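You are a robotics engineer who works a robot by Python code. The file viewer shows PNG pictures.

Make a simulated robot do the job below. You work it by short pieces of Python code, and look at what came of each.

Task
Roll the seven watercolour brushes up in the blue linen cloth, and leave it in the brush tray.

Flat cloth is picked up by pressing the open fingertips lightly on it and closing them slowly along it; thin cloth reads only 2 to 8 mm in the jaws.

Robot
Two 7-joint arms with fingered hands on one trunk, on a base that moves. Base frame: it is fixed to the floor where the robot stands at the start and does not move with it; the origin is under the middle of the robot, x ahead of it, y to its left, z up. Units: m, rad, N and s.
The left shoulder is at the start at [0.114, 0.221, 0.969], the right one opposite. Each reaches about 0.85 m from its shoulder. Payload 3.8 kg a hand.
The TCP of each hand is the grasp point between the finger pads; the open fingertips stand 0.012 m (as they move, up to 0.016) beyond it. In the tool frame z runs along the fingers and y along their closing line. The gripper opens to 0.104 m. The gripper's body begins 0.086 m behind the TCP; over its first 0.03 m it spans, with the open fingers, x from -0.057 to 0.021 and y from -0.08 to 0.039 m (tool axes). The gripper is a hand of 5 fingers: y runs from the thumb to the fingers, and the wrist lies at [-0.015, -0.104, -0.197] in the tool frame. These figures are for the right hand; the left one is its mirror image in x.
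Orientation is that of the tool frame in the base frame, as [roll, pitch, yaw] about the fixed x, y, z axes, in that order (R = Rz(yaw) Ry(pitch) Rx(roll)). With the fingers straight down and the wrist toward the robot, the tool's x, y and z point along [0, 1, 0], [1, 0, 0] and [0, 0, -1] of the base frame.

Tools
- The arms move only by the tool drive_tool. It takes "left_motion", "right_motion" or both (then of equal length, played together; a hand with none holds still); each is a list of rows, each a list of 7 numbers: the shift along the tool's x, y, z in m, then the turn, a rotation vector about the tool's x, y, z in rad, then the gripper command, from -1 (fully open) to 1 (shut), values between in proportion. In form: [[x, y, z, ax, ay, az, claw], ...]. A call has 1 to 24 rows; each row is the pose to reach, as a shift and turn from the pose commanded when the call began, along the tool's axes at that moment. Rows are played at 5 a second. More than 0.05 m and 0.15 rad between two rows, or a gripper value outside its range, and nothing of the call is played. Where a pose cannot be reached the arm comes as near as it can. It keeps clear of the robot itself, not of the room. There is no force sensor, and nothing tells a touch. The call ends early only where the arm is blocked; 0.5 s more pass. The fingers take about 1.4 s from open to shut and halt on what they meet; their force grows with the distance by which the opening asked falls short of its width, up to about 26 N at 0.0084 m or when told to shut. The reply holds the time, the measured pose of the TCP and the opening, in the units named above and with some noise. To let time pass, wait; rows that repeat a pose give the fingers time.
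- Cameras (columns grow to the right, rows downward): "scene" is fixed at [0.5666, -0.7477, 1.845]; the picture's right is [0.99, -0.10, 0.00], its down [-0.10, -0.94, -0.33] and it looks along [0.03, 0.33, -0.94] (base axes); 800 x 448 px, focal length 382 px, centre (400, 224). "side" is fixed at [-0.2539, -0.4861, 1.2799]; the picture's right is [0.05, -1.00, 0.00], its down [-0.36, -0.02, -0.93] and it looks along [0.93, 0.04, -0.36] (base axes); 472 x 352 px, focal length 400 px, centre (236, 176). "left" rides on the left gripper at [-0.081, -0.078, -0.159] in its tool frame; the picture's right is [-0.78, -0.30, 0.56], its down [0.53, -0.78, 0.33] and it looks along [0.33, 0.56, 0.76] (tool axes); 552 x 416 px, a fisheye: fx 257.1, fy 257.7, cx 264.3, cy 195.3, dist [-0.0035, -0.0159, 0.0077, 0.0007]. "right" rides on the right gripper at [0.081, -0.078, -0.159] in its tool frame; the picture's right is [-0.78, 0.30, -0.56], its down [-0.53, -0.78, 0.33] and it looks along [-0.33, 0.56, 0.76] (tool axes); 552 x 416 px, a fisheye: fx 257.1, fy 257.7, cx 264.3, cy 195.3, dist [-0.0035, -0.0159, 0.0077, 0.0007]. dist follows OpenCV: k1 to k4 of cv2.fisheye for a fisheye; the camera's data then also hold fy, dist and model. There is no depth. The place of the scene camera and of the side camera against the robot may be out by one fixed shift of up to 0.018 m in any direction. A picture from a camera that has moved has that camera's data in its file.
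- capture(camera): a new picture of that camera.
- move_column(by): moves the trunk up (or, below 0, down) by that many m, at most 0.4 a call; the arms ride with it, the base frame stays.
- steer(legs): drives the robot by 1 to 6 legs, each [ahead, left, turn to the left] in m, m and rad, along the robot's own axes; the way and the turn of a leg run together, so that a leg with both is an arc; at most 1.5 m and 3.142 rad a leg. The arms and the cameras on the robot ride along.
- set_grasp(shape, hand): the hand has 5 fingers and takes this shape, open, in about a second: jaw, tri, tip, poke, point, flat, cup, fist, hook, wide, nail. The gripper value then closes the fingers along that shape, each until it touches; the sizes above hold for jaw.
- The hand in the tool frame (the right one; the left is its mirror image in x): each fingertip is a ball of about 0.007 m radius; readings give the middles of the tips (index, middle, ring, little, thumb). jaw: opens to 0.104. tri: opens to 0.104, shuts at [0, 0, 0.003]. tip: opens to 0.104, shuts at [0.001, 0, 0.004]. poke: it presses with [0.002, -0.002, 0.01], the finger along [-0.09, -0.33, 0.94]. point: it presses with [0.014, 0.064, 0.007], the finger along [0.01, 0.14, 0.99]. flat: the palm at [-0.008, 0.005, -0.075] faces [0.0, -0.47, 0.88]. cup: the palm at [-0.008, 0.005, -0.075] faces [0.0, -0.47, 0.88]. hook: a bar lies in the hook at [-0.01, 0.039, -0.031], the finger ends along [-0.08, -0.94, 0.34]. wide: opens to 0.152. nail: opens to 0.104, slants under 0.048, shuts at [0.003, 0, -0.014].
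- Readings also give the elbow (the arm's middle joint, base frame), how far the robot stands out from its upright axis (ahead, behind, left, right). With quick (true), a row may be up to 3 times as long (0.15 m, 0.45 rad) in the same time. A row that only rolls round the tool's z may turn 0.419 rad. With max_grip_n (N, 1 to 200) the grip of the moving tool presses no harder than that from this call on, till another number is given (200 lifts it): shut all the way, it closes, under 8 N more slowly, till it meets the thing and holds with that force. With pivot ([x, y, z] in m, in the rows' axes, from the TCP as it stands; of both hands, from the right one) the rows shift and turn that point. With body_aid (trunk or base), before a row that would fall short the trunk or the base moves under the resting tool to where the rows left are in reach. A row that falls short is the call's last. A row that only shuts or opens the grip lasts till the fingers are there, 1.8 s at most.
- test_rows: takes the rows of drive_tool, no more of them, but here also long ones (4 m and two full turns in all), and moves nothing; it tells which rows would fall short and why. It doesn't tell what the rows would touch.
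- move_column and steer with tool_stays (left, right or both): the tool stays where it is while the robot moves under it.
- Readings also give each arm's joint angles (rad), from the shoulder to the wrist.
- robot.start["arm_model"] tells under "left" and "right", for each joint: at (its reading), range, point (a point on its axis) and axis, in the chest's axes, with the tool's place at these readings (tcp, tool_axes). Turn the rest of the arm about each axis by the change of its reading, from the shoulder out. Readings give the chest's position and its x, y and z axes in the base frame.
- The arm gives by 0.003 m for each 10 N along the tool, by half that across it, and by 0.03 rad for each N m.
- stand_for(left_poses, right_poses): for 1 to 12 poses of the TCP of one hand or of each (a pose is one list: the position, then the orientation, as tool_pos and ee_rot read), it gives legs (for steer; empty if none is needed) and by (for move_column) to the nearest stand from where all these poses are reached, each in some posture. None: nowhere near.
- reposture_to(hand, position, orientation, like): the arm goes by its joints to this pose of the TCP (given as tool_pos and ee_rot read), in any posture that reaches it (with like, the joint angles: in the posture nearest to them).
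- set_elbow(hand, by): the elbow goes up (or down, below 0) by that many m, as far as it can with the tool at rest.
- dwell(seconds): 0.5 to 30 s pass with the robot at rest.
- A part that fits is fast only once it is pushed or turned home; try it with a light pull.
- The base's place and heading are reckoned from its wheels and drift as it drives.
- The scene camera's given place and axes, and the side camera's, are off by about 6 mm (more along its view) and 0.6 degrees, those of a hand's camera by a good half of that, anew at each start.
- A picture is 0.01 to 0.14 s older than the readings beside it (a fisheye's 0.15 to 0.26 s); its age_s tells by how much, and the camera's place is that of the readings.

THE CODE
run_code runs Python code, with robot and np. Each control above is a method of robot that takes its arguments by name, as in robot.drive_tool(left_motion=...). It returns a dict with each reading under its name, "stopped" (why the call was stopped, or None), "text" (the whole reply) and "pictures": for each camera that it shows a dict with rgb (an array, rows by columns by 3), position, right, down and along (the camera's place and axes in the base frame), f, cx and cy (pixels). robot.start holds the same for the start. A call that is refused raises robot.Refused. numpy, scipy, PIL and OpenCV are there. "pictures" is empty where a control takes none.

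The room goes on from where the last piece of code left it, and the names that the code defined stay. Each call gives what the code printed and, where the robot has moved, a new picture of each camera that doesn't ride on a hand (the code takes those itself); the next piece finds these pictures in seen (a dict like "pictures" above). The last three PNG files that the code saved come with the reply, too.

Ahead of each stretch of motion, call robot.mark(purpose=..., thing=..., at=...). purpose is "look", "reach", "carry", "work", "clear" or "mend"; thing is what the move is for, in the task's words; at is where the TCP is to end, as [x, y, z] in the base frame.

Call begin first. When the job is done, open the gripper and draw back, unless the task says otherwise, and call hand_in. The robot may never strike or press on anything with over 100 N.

Request:
begin()

```text
The code runs in /workdir/runs/start0.
time: 0.0
left_tool_pos: [0.5949, -0.0245, 1.1013]
left_ee_rot: [3.141, -0.001, 1.571]
left_width: 0.1035
left_shape: jaw
left_fingertips: [[-0.0059, 0.0577, 0.003], [0.0107, 0.0592, 0.0038], [0.028, 0.0602, 0.0003], [0.0434, 0.0568, -0.0197], [0.0001, -0.0586, 0.0024]]
left_joint angles: [2.47, 0.154, -1.257, 1.164, -1.806, 1.789, -2.176]
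left_elbow: [0.3638, 0.2395, 1.1253]
right_tool_pos: [0.3537, -0.4324, 1.0973]
right_ee_rot: [3.141, 0.001, 1.571]
right_width: 0.1036
right_shape: jaw
right_fingertips: [[0.0065, 0.0584, 0.0026], [-0.0116, 0.0587, 0.0046], [-0.0284, 0.0594, 0.0004], [-0.0428, 0.0573, -0.0191], [-0.0002, -0.0588, 0.0018]]
right_joint angles: [1.342, 2.208, -0.213, 1.857, 2.194, -1.55, 0.108]
right_elbow: [-0.0076, -0.4592, 1.0914]
trunk travel left (down, up): [-0.075, 0.381]
robot x, y, heading: [-0.0025, -0.0004, 0.002]
stands out: [0.671, 0.316, 0.314, 0.529]
chest position: [0.0767, -0.0014, 0.9835]
chest axes: [[0.9295, 0.0, -0.3689], [0.0, 1.0, 0.0001], [0.3689, -0.0001, 0.9295]]
at 0 s; pictures: scene, side
```

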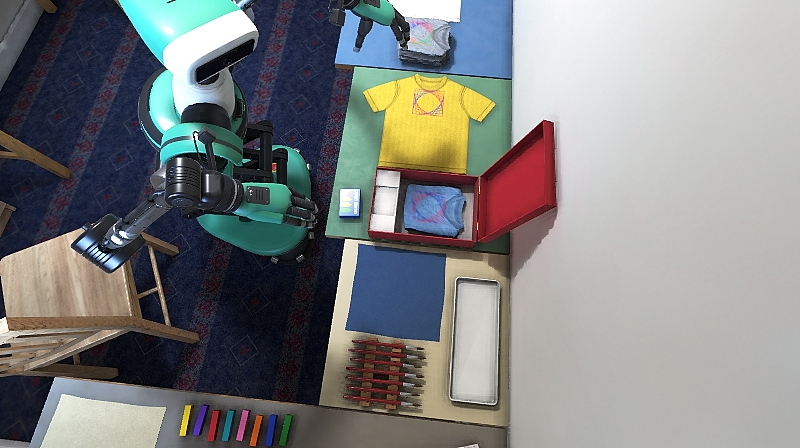

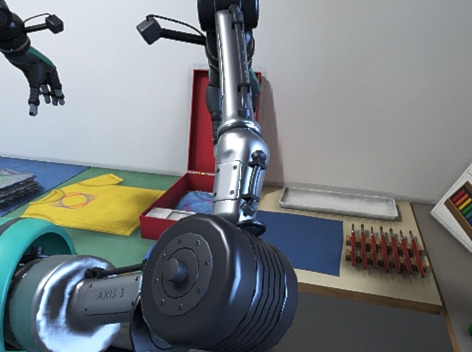

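```python
from PIL import Image
import cv2, json
print(robot.start.keys())
for k,v in robot.start.items():
    if k not in ('pictures','text'): print(k, v)
P={}
for c in ['scene','side','left','right']:
    r=robot.capture(camera=c)
    p=r['pictures'][c]; P[c]=p
    print(c,{k:v for k,v in p.items() if k!='rgb'})
def save(img,name,box=None,s=1):
    if box: img=img[box[1]:box[3],box[0]:box[2]]
    im=Image.fromarray(img)
    im=im.resize((int(im.width*s),int(im.height*s)),Image.BICUBIC)
    im.save(name)
save(P['scene']['rgb'],'a.png',(300,220,540,448),5)
save(P['side']['rgb'],'b.png',(252,160,472,330),5)
save(P['right']['rgb'],'c.png',None,2)
```

```text
dict_keys(['stopped', 'text', 'time', 'left_tool_pos', 'left_ee_rot', 'left_width', 'left_shape', 'left_fingertips', 'left_joint angles', 'left_elbow', 'right_tool_pos', 'right_ee_rot', 'right_width', 'right_shape', 'right_fingertips', 'right_joint angles', 'right_elbow', 'trunk travel left (down, up)', 'robot x, y, heading', 'stands out', 'chest position', 'chest axes', 'pictures', 'arm_model'])
stopped None
time 0.0
left_tool_pos [0.5949, -0.0245, 1.1013]
left_ee_rot [3.141, -0.001, 1.571]
left_width 0.1035
left_shape jaw
left_fingertips [[-0.0059, 0.0577, 0.003], [0.0107, 0.0592, 0.0038], [0.028, 0.0602, 0.0003], [0.0434, 0.0568, -0.0197], [0.0001, -0.0586, 0.0024]]
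left_joint angles [2.47, 0.154, -1.257, 1.164, -1.806, 1.789, -2.176]
left_elbow [0.3638, 0.2395, 1.1253]
right_tool_pos [0.3537, -0.4324, 1.0973]
right_ee_rot [3.141, 0.001, 1.571]
right_width 0.1036
right_shape jaw
right_fingertips [[0.0065, 0.0584, 0.0026], [-0.0116, 0.0587, 0.0046], [-0.0284, 0.0594, 0.0004], [-0.0428, 0.0573, -0.0191], [-0.0002, -0.0588, 0.0018]]
right_joint angles [1.342, 2.208, -0.213, 1.857, 2.194, -1.55, 0.108]
right_elbow [-0.0076, -0.4592, 1.0914]
trunk travel left (down, up) [-0.075, 0.381]
robot x, y, heading [-0.0025, -0.0004, 0.002]
stands out [0.671, 0.316, 0.314, 0.529]
chest position [0.0767, -0.0014, 0.9835]
chest axes [[0.9295, 0.0, -0.3689], [0.0, 1.0, 0.0001], [0.3689, -0.0001, 0.9295]]
arm_model {'left': {'at': [2.46964, 0.15376, -1.25611, 1.16413, -1.80554, 1.78931, -2.17677], 'range': [[-1.15192, 2.96706], [-0.40143, 2.56563], [-2.56563, 2.56563], [0.03491, 2.51327], [-2.86234, 2.86234], [-2.00713, 2.00713], [-3.00197, 3.00197]], 'point': [[0.0396, 0.1522, 0.0001], [0.0396, 0.2212, 0.0001], [0.0935, 0.2346, 0.0679], [0.2147, 0.2381, 0.2351], [0.2441, 0.1691, 0.3142], [0.2673, -0.0099, 0.4453], [0.3142, -0.0099, 0.4167]], 'axis': [[0.0, -1.0, 0.0001], [-0.7828, 0.0001, 0.6223], [-0.6149, -0.1532, -0.7736], [0.7738, -0.306, -0.5546], [-0.1039, 0.8024, -0.5877], [0.4277, 0.5695, 0.702], [-0.854, 0.0002, 0.5202]], 'slides': [False, False, False, False, False, False, False], 'tcp': [0.4371, -0.0249, 0.3005], 'tool_axes': [[0.0001, 1.0, -0.0001], [0.9294, -0.0001, 0.369], [0.369, -0.0001, -0.9294]]}, 'right': {'at': [1.34198, 2.20749, -0.21223, 1.8579, 2.19336, -1.55055, 0.10786], 'range': [[-1.15192, 2.96706], [-0.40143, 2.56563], [-2.56563, 2.56563], [0.03491, 2.51327], [-2.86234, 2.86234], [-2.00713, 2.00713], [-3.00197, 3.00197]],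 'point': [[0.0396, -0.152, 0.0002], [0.0396, -0.221, 0.0002], [-0.0111, -0.2914, 0.012], [-0.1181, -0.4595, 0.0666], [-0.0752, -0.472, 0.166], [0.044, -0.448, 0.353], [0.091, -0.448, 0.3244]], 'axis': [[0.0, -1.0, 0.0001], [-0.2265, -0.0001, -0.974], [-0.5791, -0.804, 0.1347], [-0.7179, 0.5813, 0.383], [0.5345, 0.1077, 0.8383], [0.0562, -0.9942, 0.0918], [0.854, 0.0002, -0.5203]], 'slides': [False, False, False, False, False, False, False], 'tcp': [0.2139, -0.433, 0.2082], 'tool_axes': [[-0.0002, 1.0, 0.0002], [0.9295, 0.0001, 0.3689], [0.3689, 0.0002, -0.9295]]}}
scene {'position': array([ 0.5666, -0.7477,  1.845 ]), 'right': array([ 0.9947, -0.1031,  0.    ]), 'down': array([-0.0974, -0.9395, -0.3284]), 'along': array([ 0.0339,  0.3266, -0.9445]), 'f': 381.7, 'cx': 400.0, 'cy': 224.0, 'age_s': 0.033}
side {'position': array([-0.2539, -0.4861,  1.2799]), 'right': array([ 0.0462, -0.9989,  0.    ]), 'down': array([-0.361 , -0.0167, -0.9324]), 'along': array([ 0.9314,  0.043 , -0.3613]), 'f': 399.5, 'cx': 236.0, 'cy': 176.0, 'age_s': 0.022}
left {'position': array([ 0.5156, -0.1052,  1.2615]), 'right': array([-0.2963, -0.7767, -0.5558]), 'down': array([-0.7762,  0.5349, -0.3336]), 'along': array([ 0.5564,  0.3326, -0.7614]), 'f': 257.1, 'cx': 264.3, 'cy': 195.3, 'fy': 257.7, 'dist': array([-0.0035, -0.0159,  0.0077,  0.0007]), 'model': 'fisheye', 'age_s': 0.189}
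right {'position': array([ 0.2742, -0.3509,  1.2546]), 'right': array([ 0.2962, -0.7763,  0.5565]), 'down': array([-0.7765, -0.535 , -0.3329]), 'along': array([ 0.5562, -0.3334, -0.7612]), 'f': 257.1, 'cx': 264.3, 'cy': 195.3, 'fy': 257.7, 'dist': array([-0.0035, -0.0159,  0.0077,  0.0007]), 'model': 'fisheye', 'age_s': 0.241}
at 0 s; pictures: a.png, b.png, c.png
```

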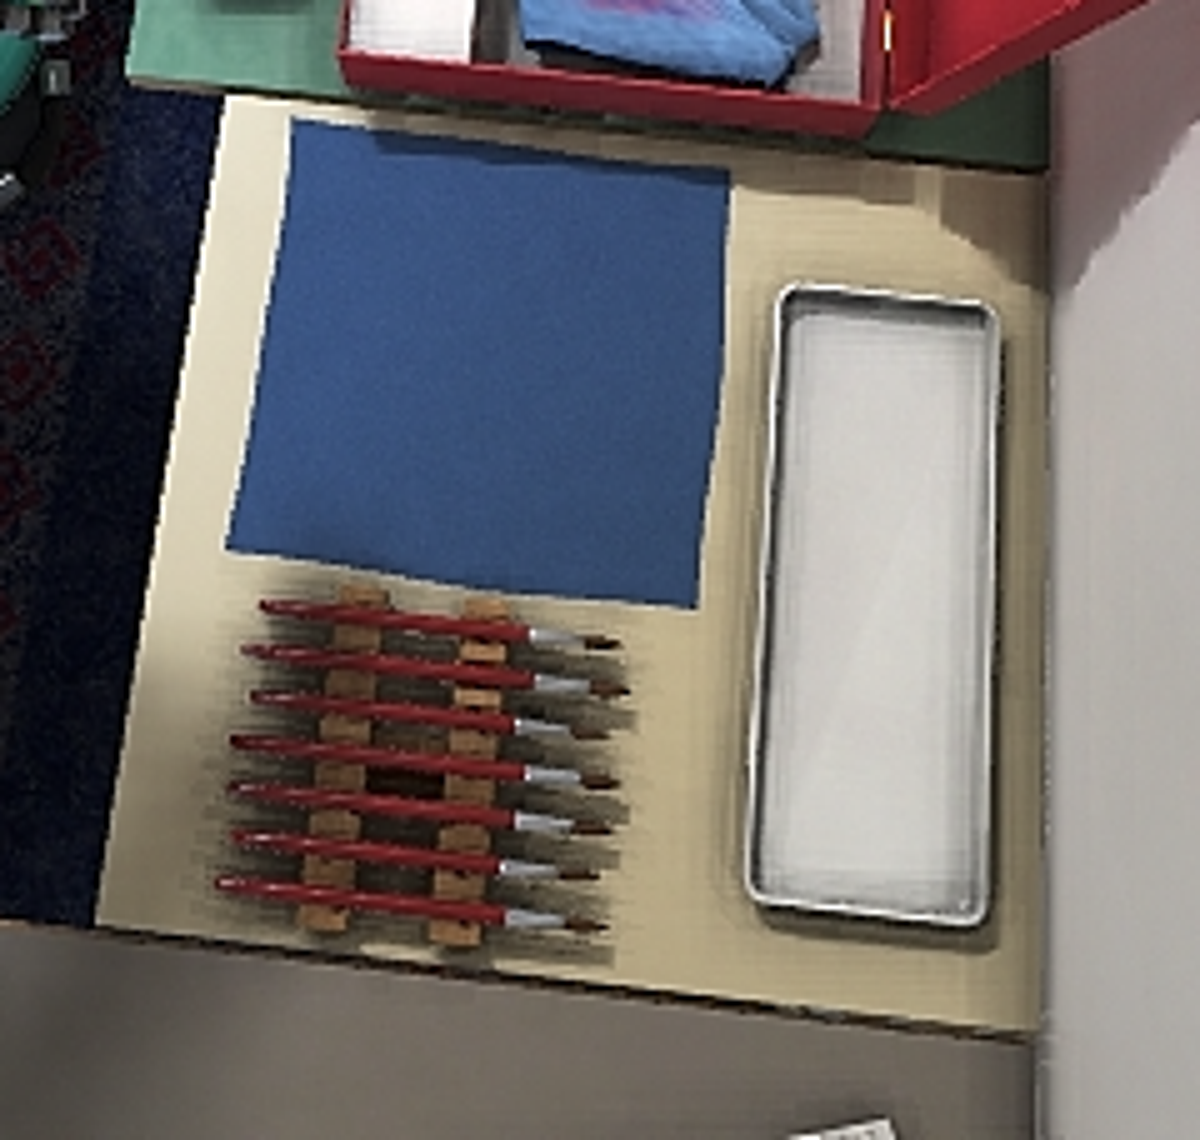

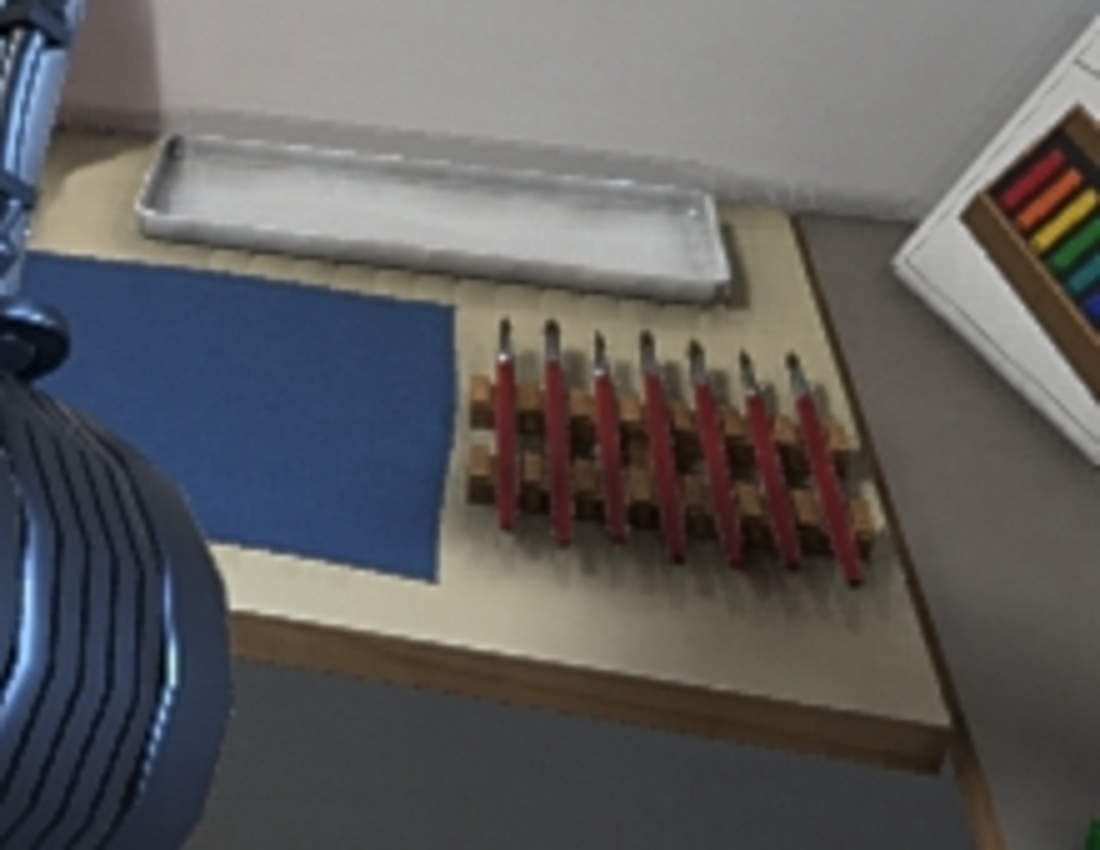

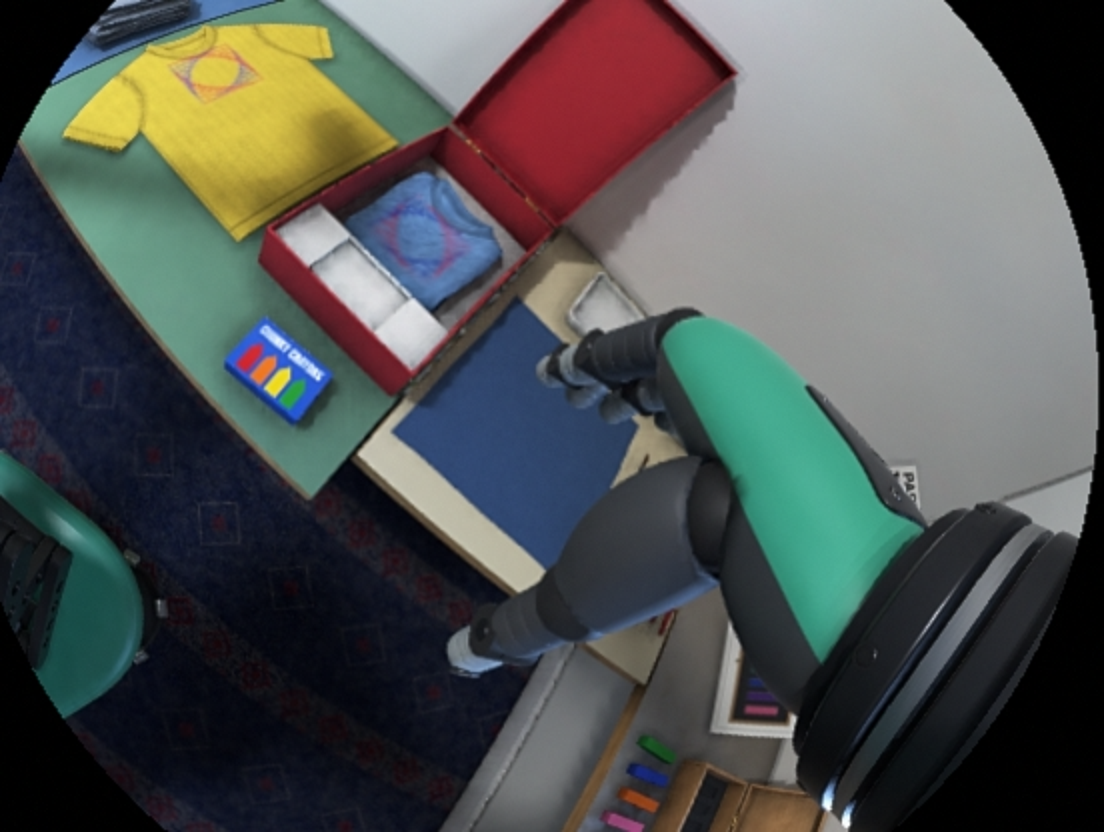

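```python
from scipy.spatial.transform import Rotation as Rot
def ray(p,u,v):
    if p.get('model')=='fisheye':
        K=np.array([[p['f'],0,p['cx']],[0,p['fy'],p['cy']],[0,0,1.]])
        xd=(u-p['cx'])/p['f']; yd=(v-p['cy'])/p['fy']
        rd=np.hypot(xd,yd); th=rd; k=p['dist']
        for _ in range(20):
            th=rd/(1+k[0]*th**2+k[1]*th**4+k[2]*th**6+k[3]*th**8)
        s=np.sin(th)/max(rd,1e-9)
        d=np.array([xd*s,yd*s,np.cos(th)])
    else:
        d=np.array([(u-p['cx'])/p['f'],(v-p['cy'])/p['f'],1.])
    w=d[0]*np.array(p['right'])+d[1]*np.array(p['down'])+d[2]*np.array(p['along'])
    return np.array(p['position'],float),w/np.linalg.norm(w)
def proj(p,X):
    q=np.array(X,float)-p['position']; x,y,z=q@p['right'],q@p['down'],q@p['along']
    if p.get('model')=='fisheye':
        r=np.hypot(x,y); th=np.arctan2(r,z); k=p['dist']
        td=th*(1+k[0]*th**2+k[1]*th**4+k[2]*th**6+k[3]*th**8)
        return np.array([p['cx']+p['f']*td*x/r,p['cy']+p['fy']*td*y/r])
    return np.array([p['cx']+p['f']*x/z,p['cy']+p['f']*y/z])
def onz(p,u,v,z):
    o,d=ray(p,u,v); return o+d*(z-o[2])/d[2]
def tri(rs):
    A=np.zeros((3,3));b=np.zeros(3)
    for o,d in rs:
        M=np.eye(3)-np.outer(d,d);A+=M;b+=M@o
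    X=np.linalg.solve(A,b)
    return X,[float(np.linalg.norm(np.cross(X-o,d))) for o,d in rs]
np.set_printoptions(precision=4,suppress=True)
S=lambda u,v:ray(P['scene'],300+u/5-.5,220+v/5-.5)
D=lambda u,v:ray(P['side'],252+u/5-.5,160+v/5-.5)
Rr=lambda u,v:ray(P['right'],u/2-.5,v/2-.5)
print('cloth near right',tri([S(226,549),D(437,582)]))
print('cloth far right',tri([S(697,607),D(455,306)]))
print('cloth near left',tri([S(292,120),Rr(393,432)]))
print('cloth far left',tri([S(730,170),Rr(518,296)]))
print('cloth far right',tri([S(697,607),Rr(638,424)]))
print('table near right',tri([S(97,925),D(950,727),Rr(645,685)]))
print('table near left',tri([S(226,96),Rr(355,456)]))
print('tray far left',tri([S(994,303),D(168,137)]))
print('tray near left',tri([S(783,290),D(140,210),Rr(569,316)]))
print('tray near right',tri([S(750,900),D(722,285)]))
print('tray far right',tri([S(985,920),D(712,192)]))
for a,b in zip([(262,605),(243,651),(251,696),(231,741),(229,787),(231,835),(216,883)],[(507,528),(562,544),(618,540),(677,560),(737,567),(794,568),(855,583)]):
    print('butt',tri([S(*a),D(*b)]))
for a,b in zip([(622,645),(630,691),(610,735),(620,783),(612,830),(602,876),(608,927)],[(505,318),(551,319),(599,331),(646,331),(695,340),(744,350),(791,352)]):
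    print('tip',tri([S(*a),D(*b)]))
save(P['left']['rgb'],'c.png',None,2)
save(P['scene']['rgb'],'a.png',None,2)
```

```text
cloth near right (array([ 0.4292, -0.663 ,  0.8034]), [0.0019000033157780722, 0.0019000033157779814])
cloth far right (array([ 0.6721, -0.7182,  0.8023]), [0.0012469384543991656, 0.0012469384543990726])
cloth near left (array([ 0.4776, -0.4311,  0.7932]), [0.000917258013881359, 0.0009172580138814838])
cloth far left (array([ 0.7222, -0.4881,  0.7975]), [0.0016236086737744537, 0.001623608673774681])
cloth far right (array([ 0.6713, -0.7204,  0.7944]), [0.0017935067724560623, 0.001793506772456107])
table near right (array([ 0.3497, -0.8348,  0.7988]), [0.005839383451997366, 0.005627795027476178, 0.007909960003240327])
table near left (array([ 0.4394, -0.4099,  0.7833]), [0.0012530320287713502, 0.0012530320287713697])
tray far left (array([ 0.8514, -0.581 ,  0.8191]), [0.0007110890206867261, 0.0007110890206867673])
tray near left (array([ 0.7373, -0.5595,  0.8173]), [0.0026025303289150784, 0.0054121982017640916, 0.006560773971313916])
tray near right (array([ 0.6789, -0.8561,  0.814 ]), [0.003557494675676081, 0.003557494675676075])
tray far right (array([ 0.7904, -0.881 ,  0.8169]), [0.0011608616291623995, 0.0011608616291623522])
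butt (array([ 0.448 , -0.6937,  0.8172]), [0.0020827693479572823, 0.0020827693479574167])
butt (array([ 0.4373, -0.7142,  0.8173]), [0.0031318240203810745, 0.0031318240203808156])
butt (array([ 0.4401, -0.7367,  0.8181]), [0.002769626248463002, 0.0027696262484628803])
butt (array([ 0.4287, -0.7569,  0.8171]), [0.0028929758415526924, 0.002892975841552666])
butt (array([ 0.4263, -0.779 ,  0.8164]), [0.002276657530283662, 0.0022766575302832644])
butt (array([ 0.4261, -0.8011,  0.8167]), [0.0023874450799282374, 0.0023874450799281307])
butt (array([ 0.4176, -0.8219,  0.8163]), [0.002707695669530683, 0.0027076956695303964])
tip (array([ 0.6299, -0.7328,  0.818 ]), [0.001540911056040148, 0.0015409110560400175])
tip (array([ 0.6313, -0.7554,  0.8174]), [0.0014348569283799493, 0.0014348569283798996])
tip (array([ 0.6186, -0.7752,  0.8181]), [0.0014067758687279876, 0.001406775868727879])
tip (array([ 0.6208, -0.7982,  0.8175]), [0.001271121471396742, 0.0012711214713965122])
tip (array([ 0.6142, -0.8195,  0.8167]), [0.0011430204289463433, 0.0011430204289464092])
tip (array([ 0.6067, -0.8401,  0.816 ]), [0.0009089924140219839, 0.0009089924140219423])
tip (array([ 0.6071, -0.8629,  0.8152]), [0.0013177007424468232, 0.0013177007424469095])
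at 0 s; pictures: c.png, a.png
```

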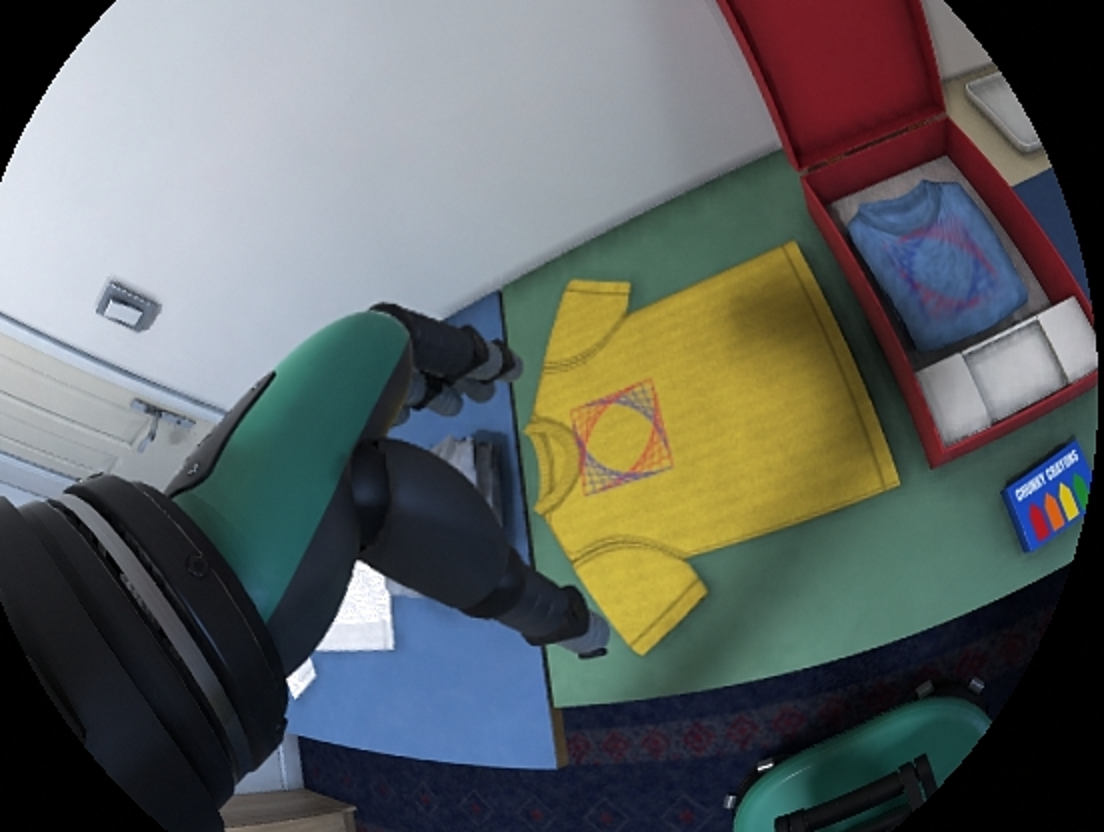

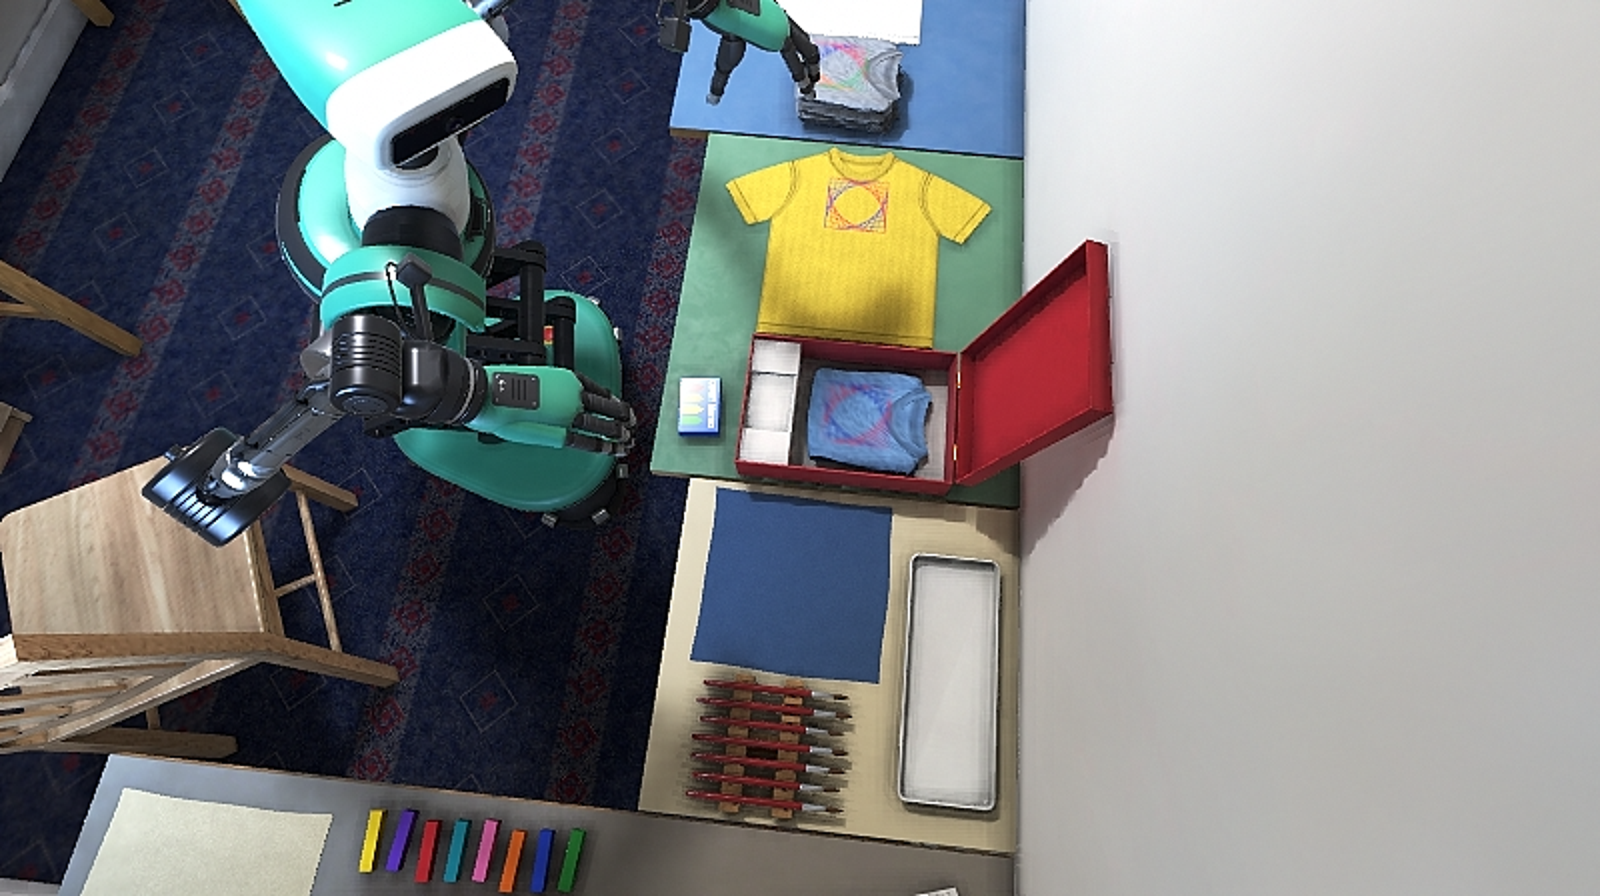

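```python
sc=P['scene']
TH=np.arctan2(-0.4881+0.4311-0.7182+0.663, 0.7222-0.4776+0.6721-0.4292)
print('cloth dir',TH)
for nm,pts,z in [('table front',[(300+97/5,220+925/5),(300+226/5,220+96/5)],0.797),('wall',[(510,260),(508,420)],0.797),('right table edge',[(55,378),(318,405),(508,428)],0.80),
  ('chair legs',[(178,251),(199,337),(118,372)],0.0),('seat',[(85,229),(137,315),(2,260)],0.45),('base',[(310,170),(310,235),(275,258),(200,222)],0.15)]:
    print(nm,[onz(sc,u,v,z) for u,v in pts])
a=onz(sc,510,260,.797);b=onz(sc,508,420,.797);print(np.arctan2(*(a-b)[[0,1]]))
a=onz(sc,300+226/5,220+96/5,.797);b=onz(sc,300+97/5,220+925/5,.797);print(np.arctan2(*(a-b)[[0,1]]))
Lf=lambda u,v:ray(P['left'],u/2-.5,v/2-.5)
S2=lambda u,v:ray(P['scene'],u/2-.5,v/2-.5)
print('box near right top',tri([S2(737,461),Rr(413,375)]))
print('box near left top',tri([S2(753,335),Rr(268,226),Lf(937,452)]))
print('box far right top',tri([S2(952,483),Rr(555,226)]))
print('lid top right',tri([S2(1112,415),Rr(737,73)]))
print('green near right',tri([S2(651,470),Rr(309,497)]))
AM=robot.start['arm_model']
def fk(hand,q):
    m=AM[hand]; T=np.eye(4); J=[]
    for i in range(7):
        ax=np.array(m['axis'][i]);ax=ax/np.linalg.norm(ax);pt=np.array(m['point'][i])
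        J.append((T[:3,:3]@pt+T[:3,3],T[:3,:3]@ax))
        R=Rot.from_rotvec(ax*(q[i]-m['at'][i])).as_matrix()
        A=np.eye(4);A[:3,:3]=R;A[:3,3]=pt-R@pt
        T=T@A
    return T[:3,:3]@np.array(m['tcp'])+T[:3,3], T[:3,:3]@np.array(m['tool_axes']).T, J
for h in AM:
    p,R,J=fk(h,AM[h]['at']); print(h,np.linalg.norm(J[1][0]-J[3][0]),np.linalg.norm(J[5][0]-J[3][0]))
import inspect
print([m for m in dir(robot) if not m.startswith('_')])
```

```text
cloth dir -0.22621449966892015
table front [array([ 0.3548, -0.8402,  0.797 ]), array([ 0.4432, -0.415 ,  0.797 ])]
wall [array([ 0.9011, -0.5239,  0.797 ]), array([ 0.8164, -0.9219,  0.797 ])]
right table edge [array([-0.311 , -0.7082,  0.8   ]), array([ 0.352 , -0.8396,  0.8   ]), array([ 0.8123, -0.9387,  0.8   ])]
chair legs [array([-0.4849, -0.1374,  0.    ]), array([-0.3521, -0.5657,  0.    ]), array([-0.705 , -0.6814,  0.    ])]
seat [array([-0.5924, -0.1605,  0.45  ]), array([-0.3536, -0.5109,  0.45  ]), array([-0.8813, -0.2536,  0.45  ])]
base [array([0.2139, 0.1655, 0.15  ]), array([ 0.2051, -0.1723,  0.15  ]), array([ 0.0435, -0.2661,  0.15  ]), array([-0.3086, -0.0545,  0.15  ])]
0.20975433249421316
0.20483438434641832
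box near right top (array([ 0.5122, -0.4129,  0.849 ]), [0.0015053694931803166, 0.0015053694931803216])
box near left top (array([ 0.5532, -0.2202,  0.8514]), [0.002988544503149284, 0.00170368020232249, 0.001643688779238448])
box far right top (array([ 0.7995, -0.4753,  0.8604]), [0.0011445955439046652, 0.0011445955439045833])
lid top right (array([ 0.9006, -0.5014,  1.1452]), [0.0005721301671954854, 0.000572130167195249])
green near right (array([ 0.3821, -0.3896,  0.7788]), [0.0011858390625432908, 0.00118583906254331])
left 0.2935483265154138 0.3293247637211632
right 0.2935310886430942 0.3292926054438514
['Refused', 'start']
at 0 s; pictures: none, as the robot has not moved
```

```python
from scipy.optimize import least_squares
TH=-0.207
U=np.array([np.cos(TH),np.sin(TH),0]);V=np.array([-np.sin(TH),np.cos(TH),0]);Z=np.array([0,0,1.])
def W(u,v,z): return u*U+v*V+z*Z
def Tt(p): p=np.array(p);return np.array([p@U,p@V,p[2]])
def ori(yaw=0,pitch=0,roll=0):
    # yaw: direction of tool y from +U (ccw); pitch>0: fingers go under (z points to -y0); roll about tool y
    y=np.cos(yaw)*U+np.sin(yaw)*V; z=-Z; x=np.cross(y,z)
    R=np.stack([x,y,z],1)
    return R@Rot.from_rotvec([pitch,0,0]).as_matrix()@Rot.from_rotvec([0,roll,0]).as_matrix()
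print(ori(0,0.5))
def ik(hand,p,R,Cp,CR,q0=None,n=6):
    m=AM[hand];rg=np.array(m['range']);pc=CR.T@(p-Cp);Rc=CR.T@R
    mid=rg.mean(1);half=(rg[:,1]-rg[:,0])/2
    def f(q):
        a,B,J=fk(hand,q)
        return np.r_[(a-pc)*100,Rot.from_matrix(B@Rc.T).as_rotvec()*20,((q-mid)/half)**3*0.3]
    out=[];rs=np.random.RandomState(0)
    for i in range(n):
        s=np.array(q0) if (i==0 and q0 is not None) else mid+half*rs.uniform(-.7,.7,7)
        r=least_squares(f,np.clip(s,rg[:,0]+1e-3,rg[:,1]-1e-3),bounds=(rg[:,0],rg[:,1]),max_nfev=60)
        e=np.linalg.norm(r.fun[:6]); J=fk(hand,r.x)[2]
        out.append((r.cost,e,r.x,Cp+CR@J[3][0],np.min(half-abs(r.x-mid))))
    out.sort(key=lambda t:t[0]);return out
def chest(bu,bv,hd,h,pitch=0.3,cx=0.06):
    Rz=Rot.from_euler('z',TH+hd).as_matrix()
    return W(bu,bv,0)+Rz@np.array([cx,0,0.9835+h]), Rz@Rot.from_euler('y',pitch).as_matrix()
for nm,p in [('cloth',[(0.4292,-0.663),(0.6721,-0.7182),(0.4776,-0.4311),(0.7222,-0.4881)]),('tray',[(0.8514,-0.581),(0.7373,-0.5595),(0.6789,-0.8561),(0.7904,-0.881)]),('brush',[(0.448,-0.6937),(0.6299,-0.7328),(0.4176,-0.8219),(0.6071,-0.8629)]),('box',[(0.5122,-0.4129),(0.7995,-0.4753),(0.9006,-0.5014),(0.3821,-0.3896),(0.352,-0.8396),(-0.311,-0.7082),(-0.352,-0.5657)])]:
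    print(nm,[Tt((*a,0))[:2] for a in p])
import time
t=time.time()
poses=[('pick1',W(.68,-.59,.817),ori(np.pi/2)),('pick7',W(.68,-.72,.817),ori(np.pi/2)),('pick1b',W(.68,-.59,.817),ori(-np.pi/2)),('pick7b',W(.68,-.72,.817),ori(-np.pi/2)),('lay',W(.65,-.44,.81),ori()),('edge',W(.57,-.44,.81),ori(0,-.3)),('turn',W(.72,-.44,.82),ori(0,1.0)),('tray',W(.9,-.54,.82),ori(0,0))]
for st in [(0.15,-0.3,0,0.15),(0.2,-0.3,0,0.2)]:
    Cp,CR=chest(*st);print(st)
    for nm,p,R in poses:
        o=ik('right',p,R,Cp,CR,AM['right']['at'],3)[0]
        print('  ',nm,round(o[1],3),np.round(o[2],2),Tt(o[3]),round(o[4],2))
print(time.time()-t)
```

```text
[[ 0.2055  0.8588 -0.4692]
 [ 0.9787 -0.1804  0.0985]
 [ 0.     -0.4794 -0.8776]]
cloth [array([ 0.5563, -0.5606]), array([ 0.8054, -0.5647]), array([ 0.556 , -0.3237]), array([ 0.8071, -0.3292])]
tray [array([ 0.9526, -0.3936]), array([ 0.8366, -0.396 ]), array([ 0.8404, -0.6983]), array([ 0.9546, -0.6997])]
brush [array([ 0.581 , -0.5868]), array([ 0.7671, -0.5877]), array([ 0.5776, -0.7185]), array([ 0.7715, -0.7197])]
box [array([ 0.5861, -0.2988]), array([ 0.8801, -0.3008]), array([ 0.9844, -0.3056]), array([ 0.454 , -0.3028]), array([ 0.517 , -0.7493]), array([-0.1588, -0.757 ]), array([-0.2282, -0.626 ])]
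(0.15, -0.3, 0, 0.15)
   pick1 0.001 [ 1.45  1.16 -1.33  1.52 -1.09  1.24  1.76] [ 0.3812 -0.7773  1.0702] 0.77
   pick7 0.002 [ 1.51  1.2  -1.4   1.16 -0.97  1.44  1.42] [ 0.3751 -0.7822  1.0801] 0.57
   pick1b 0.005 [ 1.89  0.85 -1.91  1.8   1.15 -1.79  2.54] [ 0.4611 -0.7227  1.1172] 0.21
   pick7b 0.004 [ 1.67  1.16 -1.63  1.76  0.92 -1.73  2.21] [ 0.3885 -0.7769  1.0915] 0.27
   lay 0.003 [ 1.27  1.   -1.32  2.24  0.54 -1.34  1.28] [ 0.4021 -0.7509  1.0244] 0.28
   edge 1.488 [-0.11  0.4  -0.42  2.51 -0.37 -1.19  0.62] [ 0.163  -0.6241  0.8606] 0.0
   turn 0.004 [ 1.73  0.31 -1.66  0.79  1.73 -1.69  0.49] [ 0.5318 -0.5808  1.0778] 0.32
   tray 0.0 [ 1.41  0.59 -1.08  1.11  0.85 -1.01  0.5 ] [ 0.4844 -0.6629  1.0217] 1.0
(0.2, -0.3, 0, 0.2)
   pick1 0.001 [ 1.19  1.26 -1.21  1.67 -1.13  1.12  1.73] [ 0.3943 -0.7907  1.1078] 0.85
   pick7 0.001 [ 1.23  1.32 -1.24  1.33 -0.98  1.31  1.38] [ 0.3843 -0.7966  1.1198] 0.69
   pick1b 0.006 [ 0.42 -0.16 -0.01  1.94 -0.87 -1.92  1.23] [ 0.3606 -0.4748  0.889 ] 0.09
   pick7b 0.004 [ 1.37  1.25 -1.47  1.9   0.81 -1.7   2.29] [ 0.4047 -0.7889  1.1175] 0.31
   lay 0.004 [ 0.89  1.01 -1.17  2.32  0.29 -1.35  1.28] [ 0.4073 -0.753   1.0293] 0.2
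   edge 0.647 [-0.22  0.75 -0.59  2.51 -0.6  -1.11  1.09] [ 0.207  -0.7085  0.9652] 0.0
   turn 0.002 [ 1.64  0.47 -1.67  1.11  1.69 -1.58  0.64] [ 0.5637 -0.6265  1.1061] 0.43
   tray 0.0 [ 1.2   0.7  -0.99  1.35  0.72 -1.    0.61] [ 0.4958 -0.6901  1.0363] 1.01
15.581611156463623
at 0 s; pictures: none, as the robot has not moved
```

```python
poses=[('pick1',W(.68,-.59,.817),ori(np.pi/2)),('pick7',W(.68,-.72,.817),ori(np.pi/2)),('lay',W(.65,-.44,.81),ori()),('edge',W(.57,-.44,.81),ori(0,0)),('back',W(.64,-.44,.81),ori(0,-.4)),('turn',W(.70,-.44,.82),ori(0,0.9)),('tray',W(.9,-.54,.82),ori(0,0))]
lp=[('Ledge',W(.57,-.37,.81),ori(0,0)),('Lturn',W(.7,-.37,.81),ori(0,0.8))]
for st in [(0.08,-0.3,0,0.12),(0.1,-0.25,-0.15,0.12),(0.1,-0.33,0,0.2)]:
    Cp,CR=chest(*st);print(st)
    for nm,p,R in poses:
        o=ik('right',p,R,Cp,CR,[1.4,1,-1.2,1.6,1.2,-1.3,0.3],1)[0]
        print('  ',nm,round(o[1],3),np.round(o[2],2),Tt(o[3]),round(o[4],2))
    for nm,p,R in lp:
        o=ik('left',p,R,Cp,CR,[1.4,1,1.2,1.6,-1.2,-1.3,-0.3],3)[0]
        print('  ',nm,round(o[1],3),np.round(o[2],2),Tt(o[3]),round(o[4],2))
def eul(R): return Rot.from_matrix(R).as_euler('xyz')
r=robot.stand_for(right_poses=[list(p)+list(eul(R)) for _,p,R in poses],left_poses=[list(p)+list(eul(R)) for _,p,R in lp])
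print(r['text'])
```

```text
(0.08, -0.3, 0, 0.12)
   pick1 0.002 [ 1.43  0.89 -1.09  1.16  1.91 -1.46 -1.4 ] [ 0.3678 -0.7324  1.0187] 0.55
   pick7 0.006 [ 1.55  0.86 -1.14  0.68  1.93 -1.67 -1.78] [ 0.3818 -0.725   1.0374] 0.34
   lay 0.001 [ 1.45  0.9  -1.36  2.01  0.7  -1.29  1.17] [ 0.3671 -0.7317  1.0147] 0.5
   edge 0.004 [ 1.4   1.04 -1.39  2.31  0.63 -1.38  1.31] [ 0.3357 -0.7574  1.0185] 0.21
   back 0.004 [ 0.71  0.83 -0.82  2.23 -0.03 -1.23  1.11] [ 0.2808 -0.7228  0.9053] 0.29
   turn 0.02 [ 1.75  0.12 -1.52  0.42  1.56 -1.72  0.31] [ 0.4694 -0.5257  1.0579] 0.29
   tray 0.069 [ 1.67  0.18 -1.    0.29  0.96 -0.87  0.08] [ 0.4668 -0.5497  1.0489] 0.25
   Ledge 0.002 [ 1.78  0.27 -1.74  1.91  0.78 -1.51  1.73] [ 0.4656 -0.03    1.0603] 0.5
   Lturn 2.211 [ 1.73 -0.33 -1.37  0.2   1.38 -1.54  0.54] [ 0.4429 -0.2012  1.0613] 0.07
(0.1, -0.25, -0.15, 0.12)
   pick1 0.003 [ 1.54  0.71 -1.17  0.97  1.91 -1.53 -1.53] [ 0.3659 -0.6849  1.0241] 0.47
   pick7 0.897 [ 1.68  0.52 -1.09  0.2   1.74 -1.75 -2.02] [ 0.4077 -0.6424  1.0559] 0.17
   lay 0.001 [ 1.44  0.83 -1.34  1.97  0.72 -1.24  1.04] [ 0.3336 -0.7071  1.0073] 0.54
   edge 0.004 [ 1.38  1.   -1.35  2.28  0.65 -1.31  1.17] [ 0.2918 -0.7347  1.0112] 0.23
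   back 0.003 [ 0.79  0.83 -0.9   2.2   0.04 -1.12  1.05] [ 0.2494 -0.6992  0.9126] 0.31
   turn 0.497 [ 1.74 -0.08 -1.39  0.21  1.39 -1.72  0.15] [ 0.4554 -0.4737  1.0603] 0.18
   tray 1.282 [ 1.67  0.04 -0.84  0.2   0.86 -0.82 -0.05] [ 0.4529 -0.5166  1.0544] 0.16
   Ledge 0.014 [ 0.92  0.12 -1.03  1.95 -0.01 -1.92  1.15] [ 0.4111 -0.0645  0.8618] 0.09
   Lturn 0.177 [ 1.73 -0.23 -1.39  0.26  1.42 -1.61  0.64] [ 0.4878 -0.1816  1.0569] 0.17
(0.1, -0.33, 0, 0.2)
   pick1 0.001 [ 1.21  0.85 -0.98  1.23  1.8  -1.34 -1.41] [ 0.3738 -0.7548  1.055 ] 0.67
   pick7 0.003 [ 1.29  0.89 -0.99  0.86  1.87 -1.52 -1.75] [ 0.3771 -0.7615  1.0733] 0.49
   lay 0.001 [ 1.15  0.78 -1.26  1.96  0.44 -1.28  1.2 ] [ 0.3755 -0.7361  1.0293] 0.56
   edge 0.003 [ 1.02  0.89 -1.26  2.23  0.31 -1.39  1.31] [ 0.3406 -0.7593  1.0223] 0.29
   back 0.005 [ 0.56  0.71 -0.9   2.1  -0.3  -1.14  1.19] [ 0.2767 -0.7238  0.9482] 0.41
   turn 0.015 [ 1.6   0.09 -1.47  0.46  1.48 -1.6   0.37] [ 0.4816 -0.5472  1.0969] 0.41
   tray 0.01 [ 1.5   0.22 -1.07  0.46  0.89 -0.79  0.26] [ 0.474  -0.5897  1.0802] 0.43
   Ledge 0.017 [ 1.56  0.36 -1.79  1.95  0.53 -1.47  1.75] [ 0.4661 -0.0336  1.0794] 0.53
   Lturn 1.105 [ 1.59 -0.29 -1.35  0.21  1.29 -1.46  0.5 ] [ 0.4606 -0.2198  1.1025] 0.11
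legs: [[0.15, -0.6, 0.0]]
by: 0.2
at 0 s; pictures: scene, side
```

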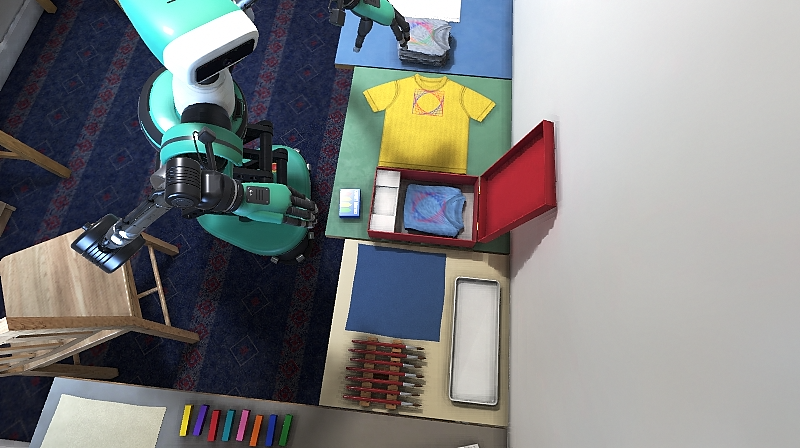

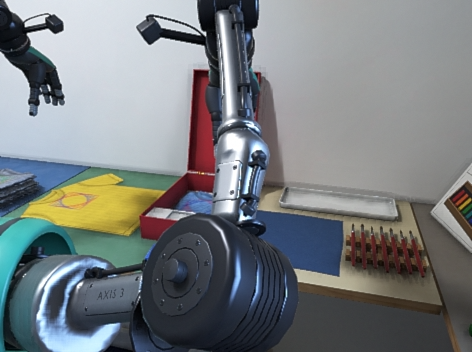

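```python
robot.mark(purpose='reach',thing='watercolour brushes',at=[0.31,-0.86,1.26])
r=robot.move_column(by=0.16);print(r['text'])
```

```text
time: 2.5
left_tool_pos: [0.5957, -0.0261, 1.2588]
left_ee_rot: [-3.139, -0.002, 1.568]
left_width: 0.1035
left_shape: jaw
left_fingertips: [[-0.0059, 0.0577, 0.003], [0.0107, 0.0592, 0.0038], [0.028, 0.0602, 0.0003], [0.0434, 0.0568, -0.0197], [0.0001, -0.0586, 0.0024]]
left_joint angles: [2.229, 0.066, -1.438, 0.904, -1.74, 1.599, -2.316]
left_elbow: [0.2972, 0.2101, 1.3079]
right_tool_pos: [0.3549, -0.4323, 1.2569]
right_ee_rot: [-3.14, -0.004, 1.57]
right_width: 0.1036
right_shape: jaw
right_fingertips: [[0.0065, 0.0584, 0.0026], [-0.0116, 0.0587, 0.0046], [-0.0284, 0.0594, 0.0004], [-0.0428, 0.0573, -0.0191], [-0.0002, -0.0588, 0.0018]]
right_joint angles: [0.927, 1.78, 0.04, 1.833, 1.826, -1.702, 0.269]
right_elbow: [0.0238, -0.505, 1.2239]
trunk travel left (down, up): [-0.235, 0.221]
robot x, y, heading: [-0.0025, -0.0004, 0.002]
stands out: [0.672, 0.316, 0.294, 0.573]
chest position: [0.0071, 0.0002, 1.1638]
chest axes: [[0.9916, 0.0001, -0.1297], [0.0, 1.0, 0.0004], [0.1297, -0.0004, 0.9916]]
at 3 s; pictures: scene, side
```

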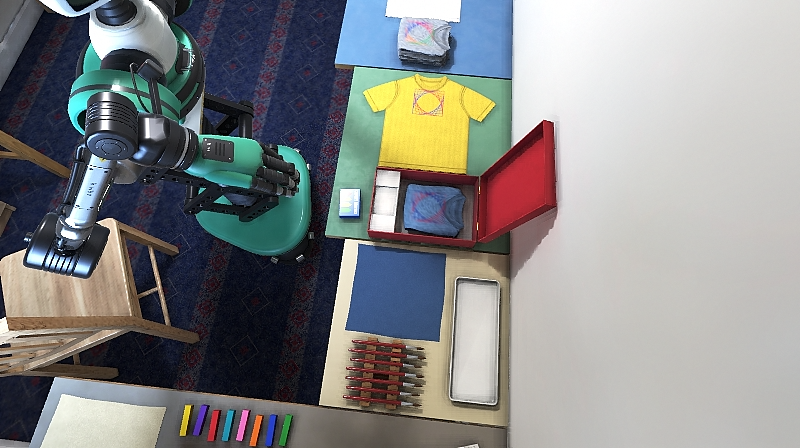

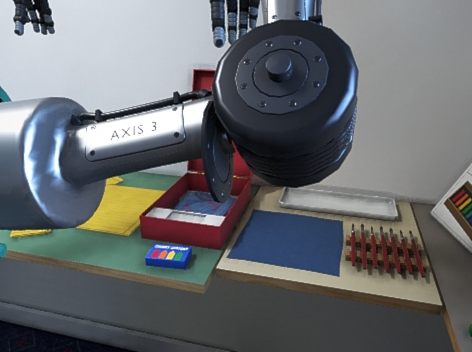

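```python
P1=dict(seen)
r=robot.steer(legs=[[0.12,-0.375,-0.209]]);print(r['text'])
last=r
def cap(c):
    return robot.capture(camera=c)['pictures'][c]
pl=cap('left');pr=cap('right')
save(pl['rgb'],'a.png',None,2);save(pr['rgb'],'b.png',None,2)
```

```text
time: 5.4
left_tool_pos: [0.6586, -0.5324, 1.2608]
left_ee_rot: [-3.139, -0.004, 1.345]
left_width: 0.1035
left_shape: jaw
left_fingertips: [[-0.0059, 0.0577, 0.003], [0.0107, 0.0592, 0.0038], [0.028, 0.0602, 0.0003], [0.0434, 0.0568, -0.0197], [0.0001, -0.0586, 0.0024]]
left_joint angles: [2.229, 0.068, -1.436, 0.908, -1.74, 1.599, -2.314]
left_elbow: [0.4217, -0.235, 1.3083]
right_tool_pos: [0.332, -0.8757, 1.257]
right_ee_rot: [-3.14, -0.003, 1.343]
right_width: 0.1036
right_shape: jaw
right_fingertips: [[0.0065, 0.0584, 0.0026], [-0.0116, 0.0587, 0.0046], [-0.0284, 0.0594, 0.0004], [-0.0428, 0.0573, -0.0191], [-0.0002, -0.0588, 0.0018]]
right_joint angles: [0.929, 1.785, 0.037, 1.833, 1.829, -1.7, 0.267]
right_elbow: [-0.0066, -0.8718, 1.2223]
trunk travel left (down, up): [-0.235, 0.221]
robot x, y, heading: [0.086, -0.3717, -0.227]
stands out: [0.671, 0.372, 0.36, 0.574]
chest position: [0.0928, -0.3772, 1.1634]
chest axes: [[0.9664, -0.222, -0.1292], [0.2241, 0.9746, 0.0013], [0.1256, -0.0302, 0.9916]]
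at 5 s; pictures: scene, side, a.png, b.png
```

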